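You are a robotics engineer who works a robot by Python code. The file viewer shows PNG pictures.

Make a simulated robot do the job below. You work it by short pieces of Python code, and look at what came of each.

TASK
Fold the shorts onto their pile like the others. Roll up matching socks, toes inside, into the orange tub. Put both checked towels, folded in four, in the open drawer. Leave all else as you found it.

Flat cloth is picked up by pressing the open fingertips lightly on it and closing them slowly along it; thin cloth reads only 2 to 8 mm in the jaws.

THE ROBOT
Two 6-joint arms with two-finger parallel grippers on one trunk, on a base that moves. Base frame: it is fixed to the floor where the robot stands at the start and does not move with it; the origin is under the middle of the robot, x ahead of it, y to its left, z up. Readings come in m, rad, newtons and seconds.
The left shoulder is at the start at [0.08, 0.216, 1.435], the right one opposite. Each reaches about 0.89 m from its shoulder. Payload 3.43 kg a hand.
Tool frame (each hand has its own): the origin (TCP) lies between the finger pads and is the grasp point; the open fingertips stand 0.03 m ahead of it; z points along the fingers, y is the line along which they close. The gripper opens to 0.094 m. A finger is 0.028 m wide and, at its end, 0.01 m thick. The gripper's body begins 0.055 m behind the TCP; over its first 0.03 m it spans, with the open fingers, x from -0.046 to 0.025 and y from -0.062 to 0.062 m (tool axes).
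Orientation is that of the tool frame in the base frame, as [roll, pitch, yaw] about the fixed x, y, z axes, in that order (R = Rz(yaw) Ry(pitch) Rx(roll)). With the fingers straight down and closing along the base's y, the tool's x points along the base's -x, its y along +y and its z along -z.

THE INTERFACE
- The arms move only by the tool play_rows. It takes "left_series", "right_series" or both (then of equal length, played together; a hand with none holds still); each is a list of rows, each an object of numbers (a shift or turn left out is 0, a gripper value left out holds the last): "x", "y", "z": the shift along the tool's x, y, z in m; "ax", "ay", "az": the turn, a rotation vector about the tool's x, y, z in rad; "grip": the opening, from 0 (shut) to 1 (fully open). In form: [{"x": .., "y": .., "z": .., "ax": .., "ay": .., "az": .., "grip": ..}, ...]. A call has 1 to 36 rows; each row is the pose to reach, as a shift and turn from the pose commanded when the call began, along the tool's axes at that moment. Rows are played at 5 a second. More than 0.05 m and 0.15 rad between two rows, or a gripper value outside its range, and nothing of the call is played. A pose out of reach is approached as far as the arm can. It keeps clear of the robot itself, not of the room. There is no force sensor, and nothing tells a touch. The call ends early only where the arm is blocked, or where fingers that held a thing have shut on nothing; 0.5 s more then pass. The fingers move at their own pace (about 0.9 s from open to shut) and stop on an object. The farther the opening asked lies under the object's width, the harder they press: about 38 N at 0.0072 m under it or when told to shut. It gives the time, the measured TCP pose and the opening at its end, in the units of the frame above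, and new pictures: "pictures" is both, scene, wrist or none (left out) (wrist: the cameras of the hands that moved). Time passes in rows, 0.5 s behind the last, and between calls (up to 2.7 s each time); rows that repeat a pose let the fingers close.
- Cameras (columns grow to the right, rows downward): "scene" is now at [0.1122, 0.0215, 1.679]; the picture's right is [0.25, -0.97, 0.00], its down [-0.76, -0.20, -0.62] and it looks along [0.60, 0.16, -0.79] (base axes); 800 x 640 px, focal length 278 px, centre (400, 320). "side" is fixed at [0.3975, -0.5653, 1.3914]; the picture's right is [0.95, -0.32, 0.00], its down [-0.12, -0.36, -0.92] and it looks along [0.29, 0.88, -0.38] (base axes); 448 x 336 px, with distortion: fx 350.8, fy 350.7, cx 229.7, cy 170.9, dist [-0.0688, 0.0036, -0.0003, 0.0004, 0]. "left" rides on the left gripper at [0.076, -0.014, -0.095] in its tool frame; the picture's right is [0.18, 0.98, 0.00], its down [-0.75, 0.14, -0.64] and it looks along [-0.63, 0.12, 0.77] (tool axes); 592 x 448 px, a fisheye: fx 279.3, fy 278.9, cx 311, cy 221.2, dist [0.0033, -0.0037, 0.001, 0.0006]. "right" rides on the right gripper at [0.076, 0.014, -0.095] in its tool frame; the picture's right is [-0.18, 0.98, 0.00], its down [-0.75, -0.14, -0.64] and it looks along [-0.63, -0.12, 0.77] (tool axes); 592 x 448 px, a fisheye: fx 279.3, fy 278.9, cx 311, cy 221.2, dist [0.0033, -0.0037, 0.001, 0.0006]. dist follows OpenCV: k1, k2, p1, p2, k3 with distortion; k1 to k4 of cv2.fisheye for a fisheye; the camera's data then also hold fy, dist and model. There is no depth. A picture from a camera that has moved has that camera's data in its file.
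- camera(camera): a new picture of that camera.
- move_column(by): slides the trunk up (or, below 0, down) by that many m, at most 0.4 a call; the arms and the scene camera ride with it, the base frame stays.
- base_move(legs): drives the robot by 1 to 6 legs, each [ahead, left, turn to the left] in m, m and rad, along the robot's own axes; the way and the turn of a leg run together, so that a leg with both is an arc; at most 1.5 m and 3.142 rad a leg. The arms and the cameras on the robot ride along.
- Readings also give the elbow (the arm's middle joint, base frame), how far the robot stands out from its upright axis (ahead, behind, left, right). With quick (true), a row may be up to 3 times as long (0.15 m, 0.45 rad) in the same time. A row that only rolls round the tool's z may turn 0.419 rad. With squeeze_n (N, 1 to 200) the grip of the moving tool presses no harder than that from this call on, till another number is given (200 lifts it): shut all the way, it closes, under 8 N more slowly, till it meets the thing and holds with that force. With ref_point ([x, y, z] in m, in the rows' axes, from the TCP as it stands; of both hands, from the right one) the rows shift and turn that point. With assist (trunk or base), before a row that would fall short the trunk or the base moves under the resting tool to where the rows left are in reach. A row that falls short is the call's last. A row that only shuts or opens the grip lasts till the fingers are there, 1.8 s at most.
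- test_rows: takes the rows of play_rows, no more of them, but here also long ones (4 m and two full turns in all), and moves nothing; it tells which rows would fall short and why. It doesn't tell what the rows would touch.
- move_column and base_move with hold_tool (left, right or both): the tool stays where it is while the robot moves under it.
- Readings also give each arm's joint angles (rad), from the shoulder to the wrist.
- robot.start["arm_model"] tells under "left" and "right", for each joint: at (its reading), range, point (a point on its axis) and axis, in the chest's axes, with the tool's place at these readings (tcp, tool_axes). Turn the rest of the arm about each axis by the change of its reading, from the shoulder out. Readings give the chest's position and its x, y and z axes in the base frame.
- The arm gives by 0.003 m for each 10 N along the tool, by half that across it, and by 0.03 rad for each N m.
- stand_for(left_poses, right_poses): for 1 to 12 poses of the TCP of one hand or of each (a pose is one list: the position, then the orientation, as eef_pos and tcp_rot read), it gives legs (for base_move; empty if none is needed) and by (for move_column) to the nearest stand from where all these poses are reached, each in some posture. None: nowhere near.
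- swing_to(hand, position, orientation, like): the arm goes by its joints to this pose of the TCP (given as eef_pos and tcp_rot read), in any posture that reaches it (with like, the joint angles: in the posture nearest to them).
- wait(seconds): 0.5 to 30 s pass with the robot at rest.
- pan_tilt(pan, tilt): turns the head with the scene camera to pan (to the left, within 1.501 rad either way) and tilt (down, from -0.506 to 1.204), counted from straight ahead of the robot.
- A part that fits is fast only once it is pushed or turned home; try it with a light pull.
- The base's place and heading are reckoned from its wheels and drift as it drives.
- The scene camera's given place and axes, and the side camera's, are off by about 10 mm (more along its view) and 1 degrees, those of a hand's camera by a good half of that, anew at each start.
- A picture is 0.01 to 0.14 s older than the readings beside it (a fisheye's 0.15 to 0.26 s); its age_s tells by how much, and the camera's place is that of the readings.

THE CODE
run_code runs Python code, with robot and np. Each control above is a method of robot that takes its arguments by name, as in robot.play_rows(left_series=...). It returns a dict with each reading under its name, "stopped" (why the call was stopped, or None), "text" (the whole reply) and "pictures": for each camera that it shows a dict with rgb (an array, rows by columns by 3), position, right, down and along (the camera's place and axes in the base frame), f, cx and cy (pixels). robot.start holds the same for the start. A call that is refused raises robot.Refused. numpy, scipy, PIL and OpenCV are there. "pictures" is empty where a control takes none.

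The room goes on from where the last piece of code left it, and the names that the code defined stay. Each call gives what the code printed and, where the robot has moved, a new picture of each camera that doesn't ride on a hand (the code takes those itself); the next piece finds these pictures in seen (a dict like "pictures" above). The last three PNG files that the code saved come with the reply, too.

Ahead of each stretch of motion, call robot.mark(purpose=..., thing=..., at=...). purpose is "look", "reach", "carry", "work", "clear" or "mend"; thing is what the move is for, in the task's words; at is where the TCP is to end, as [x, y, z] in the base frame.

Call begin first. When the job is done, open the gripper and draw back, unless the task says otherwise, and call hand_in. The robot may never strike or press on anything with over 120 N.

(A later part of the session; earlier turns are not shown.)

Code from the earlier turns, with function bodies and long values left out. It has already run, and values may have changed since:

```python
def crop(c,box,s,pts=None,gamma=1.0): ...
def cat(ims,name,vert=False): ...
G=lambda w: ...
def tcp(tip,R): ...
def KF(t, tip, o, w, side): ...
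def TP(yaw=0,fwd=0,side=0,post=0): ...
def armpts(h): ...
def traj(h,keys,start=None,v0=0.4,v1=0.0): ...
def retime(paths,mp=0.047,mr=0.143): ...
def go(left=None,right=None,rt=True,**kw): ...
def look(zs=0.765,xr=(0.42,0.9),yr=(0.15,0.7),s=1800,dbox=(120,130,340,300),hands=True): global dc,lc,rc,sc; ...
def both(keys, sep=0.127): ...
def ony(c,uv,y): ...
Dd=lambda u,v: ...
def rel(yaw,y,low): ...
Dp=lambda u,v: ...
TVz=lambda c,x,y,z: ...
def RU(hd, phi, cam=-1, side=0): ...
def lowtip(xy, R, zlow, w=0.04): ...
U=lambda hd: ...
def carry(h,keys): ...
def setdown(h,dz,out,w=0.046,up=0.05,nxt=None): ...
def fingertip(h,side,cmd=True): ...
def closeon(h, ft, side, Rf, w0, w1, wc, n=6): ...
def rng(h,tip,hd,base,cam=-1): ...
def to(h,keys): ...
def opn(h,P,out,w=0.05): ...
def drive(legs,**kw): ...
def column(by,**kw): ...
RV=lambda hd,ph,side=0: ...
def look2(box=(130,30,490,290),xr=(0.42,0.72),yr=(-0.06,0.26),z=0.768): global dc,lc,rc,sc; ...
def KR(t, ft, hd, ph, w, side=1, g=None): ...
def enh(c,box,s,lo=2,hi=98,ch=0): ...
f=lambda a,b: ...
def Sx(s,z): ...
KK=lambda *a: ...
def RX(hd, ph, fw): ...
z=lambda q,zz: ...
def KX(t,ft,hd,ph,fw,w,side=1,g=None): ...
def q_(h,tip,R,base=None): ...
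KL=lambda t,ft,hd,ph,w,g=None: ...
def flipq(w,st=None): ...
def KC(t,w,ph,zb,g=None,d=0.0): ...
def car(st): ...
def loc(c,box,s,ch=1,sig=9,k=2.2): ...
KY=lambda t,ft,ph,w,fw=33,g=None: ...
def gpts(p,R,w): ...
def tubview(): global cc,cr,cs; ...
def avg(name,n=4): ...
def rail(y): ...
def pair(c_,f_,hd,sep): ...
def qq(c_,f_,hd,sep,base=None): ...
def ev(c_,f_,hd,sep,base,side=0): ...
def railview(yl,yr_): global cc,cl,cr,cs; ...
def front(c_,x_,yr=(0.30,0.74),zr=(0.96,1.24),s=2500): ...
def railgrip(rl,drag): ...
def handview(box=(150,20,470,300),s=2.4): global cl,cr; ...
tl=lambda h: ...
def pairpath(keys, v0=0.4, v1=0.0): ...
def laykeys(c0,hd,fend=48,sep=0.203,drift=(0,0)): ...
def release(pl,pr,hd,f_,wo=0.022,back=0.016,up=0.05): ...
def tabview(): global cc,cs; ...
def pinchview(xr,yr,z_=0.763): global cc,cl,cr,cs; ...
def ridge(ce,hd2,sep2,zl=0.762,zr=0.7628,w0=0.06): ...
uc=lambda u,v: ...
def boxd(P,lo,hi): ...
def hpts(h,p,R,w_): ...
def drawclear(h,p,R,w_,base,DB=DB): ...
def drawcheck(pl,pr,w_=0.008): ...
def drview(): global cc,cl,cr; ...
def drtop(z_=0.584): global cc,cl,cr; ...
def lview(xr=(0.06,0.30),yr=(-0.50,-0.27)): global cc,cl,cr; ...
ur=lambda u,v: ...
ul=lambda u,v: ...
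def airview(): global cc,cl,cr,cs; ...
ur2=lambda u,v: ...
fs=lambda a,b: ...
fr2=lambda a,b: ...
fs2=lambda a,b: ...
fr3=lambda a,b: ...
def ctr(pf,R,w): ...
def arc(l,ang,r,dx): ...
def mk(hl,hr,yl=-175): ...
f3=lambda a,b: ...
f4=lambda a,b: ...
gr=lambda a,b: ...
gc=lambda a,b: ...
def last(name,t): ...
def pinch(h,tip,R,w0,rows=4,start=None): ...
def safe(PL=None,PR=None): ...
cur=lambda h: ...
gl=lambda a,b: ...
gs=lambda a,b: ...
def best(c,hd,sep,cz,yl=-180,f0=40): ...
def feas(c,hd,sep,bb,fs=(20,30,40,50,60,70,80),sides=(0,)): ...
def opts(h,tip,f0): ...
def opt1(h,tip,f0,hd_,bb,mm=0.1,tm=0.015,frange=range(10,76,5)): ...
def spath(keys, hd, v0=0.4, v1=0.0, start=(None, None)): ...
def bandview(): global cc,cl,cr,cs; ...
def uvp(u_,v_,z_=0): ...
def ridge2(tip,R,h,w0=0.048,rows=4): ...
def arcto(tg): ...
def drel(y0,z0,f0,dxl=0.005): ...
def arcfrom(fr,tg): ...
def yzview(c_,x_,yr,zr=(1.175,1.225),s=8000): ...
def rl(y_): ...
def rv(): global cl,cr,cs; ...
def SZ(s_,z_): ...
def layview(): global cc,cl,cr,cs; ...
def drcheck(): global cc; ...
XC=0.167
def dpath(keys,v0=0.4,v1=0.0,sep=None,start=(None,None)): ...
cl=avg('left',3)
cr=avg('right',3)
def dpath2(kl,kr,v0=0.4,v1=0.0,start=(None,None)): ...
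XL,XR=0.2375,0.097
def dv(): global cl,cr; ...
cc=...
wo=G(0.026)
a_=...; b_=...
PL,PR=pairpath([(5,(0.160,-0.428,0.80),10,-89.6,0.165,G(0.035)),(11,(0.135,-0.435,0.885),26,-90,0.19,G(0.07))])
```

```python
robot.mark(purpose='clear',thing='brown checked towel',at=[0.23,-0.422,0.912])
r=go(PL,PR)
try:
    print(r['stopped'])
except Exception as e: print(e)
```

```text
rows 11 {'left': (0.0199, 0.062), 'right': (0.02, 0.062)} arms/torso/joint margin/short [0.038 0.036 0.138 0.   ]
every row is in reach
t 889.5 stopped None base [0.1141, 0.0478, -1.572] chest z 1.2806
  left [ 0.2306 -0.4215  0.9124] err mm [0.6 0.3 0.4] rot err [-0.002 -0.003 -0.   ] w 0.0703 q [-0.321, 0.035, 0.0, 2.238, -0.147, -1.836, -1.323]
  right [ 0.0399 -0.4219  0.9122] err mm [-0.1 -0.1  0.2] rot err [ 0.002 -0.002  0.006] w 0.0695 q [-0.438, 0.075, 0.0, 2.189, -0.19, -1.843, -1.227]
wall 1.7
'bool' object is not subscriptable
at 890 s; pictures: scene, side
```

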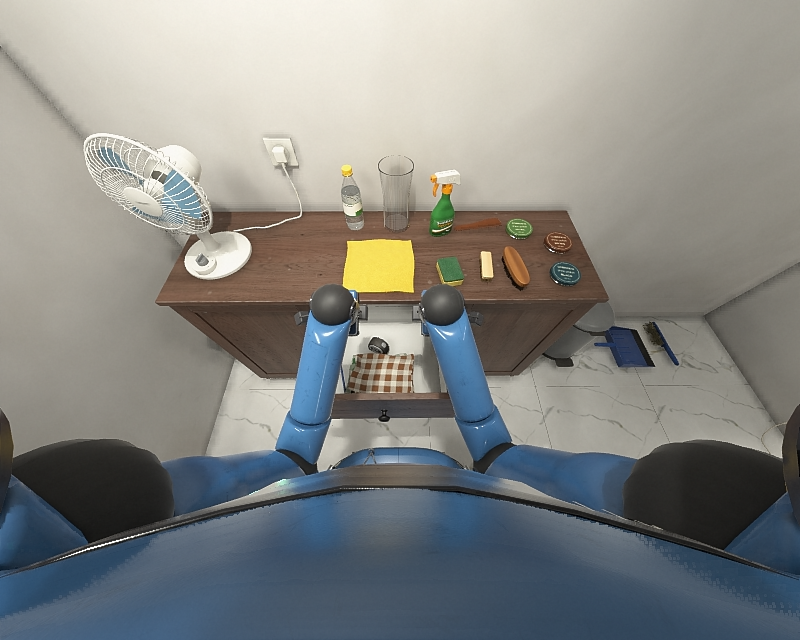

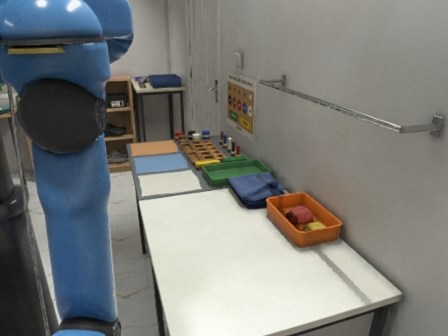

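```python
from PIL import Image
L=robot.camera(camera='left')['pictures']['left']['rgb']
R_=robot.camera(camera='right')['pictures']['right']['rgb']
Image.fromarray(np.hstack([L,R_])).save('hands.png')
S=np.mean([robot.camera(camera='scene')['pictures']['scene']['rgb'].astype(float) for _ in range(4)],0).astype(np.uint8)
Image.fromarray(S[290:440,300:480]).resize((1080,900),Image.BICUBIC).save('dr.png')
D=np.mean([robot.camera(camera='side')['pictures']['side']['rgb'].astype(float) for _ in range(6)],0).astype(np.uint8)
Image.fromarray(D[130:336,120:420]).resize((1200,824),Image.BICUBIC).save('sd.png')
```

```text
at 890 s; pictures: hands.png, dr.png, sd.png
```

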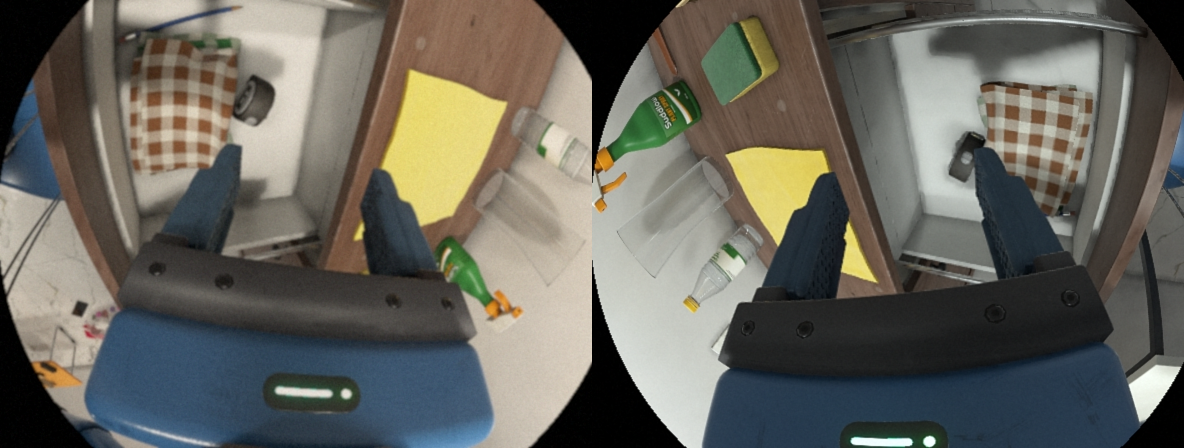

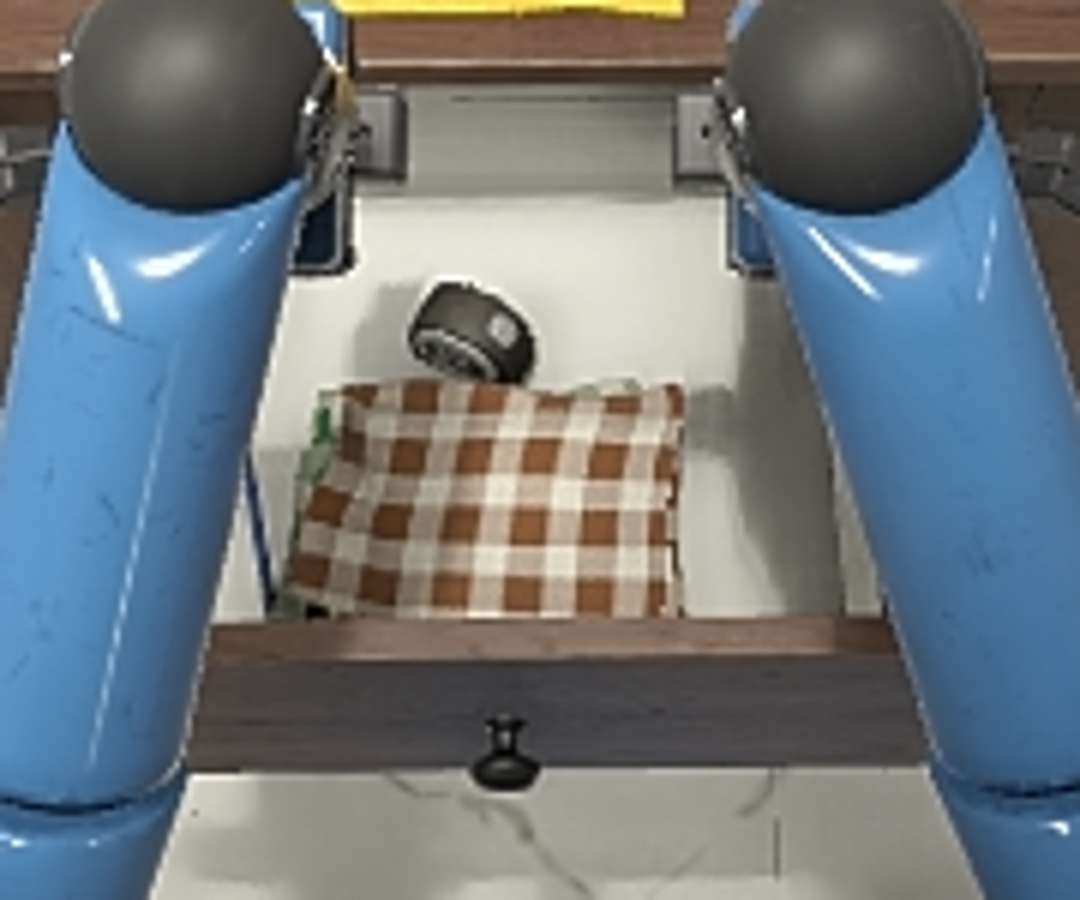

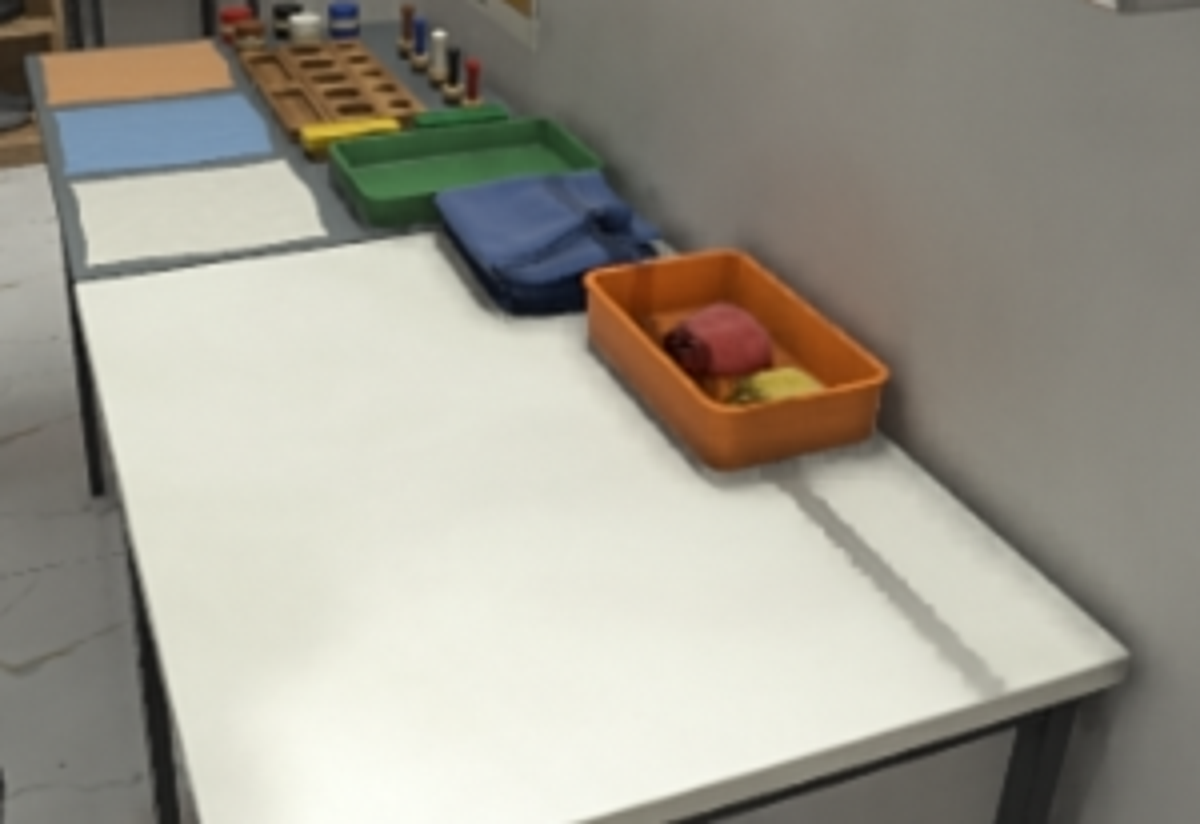

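Request:
hand_in()

```text
Handed in.
```

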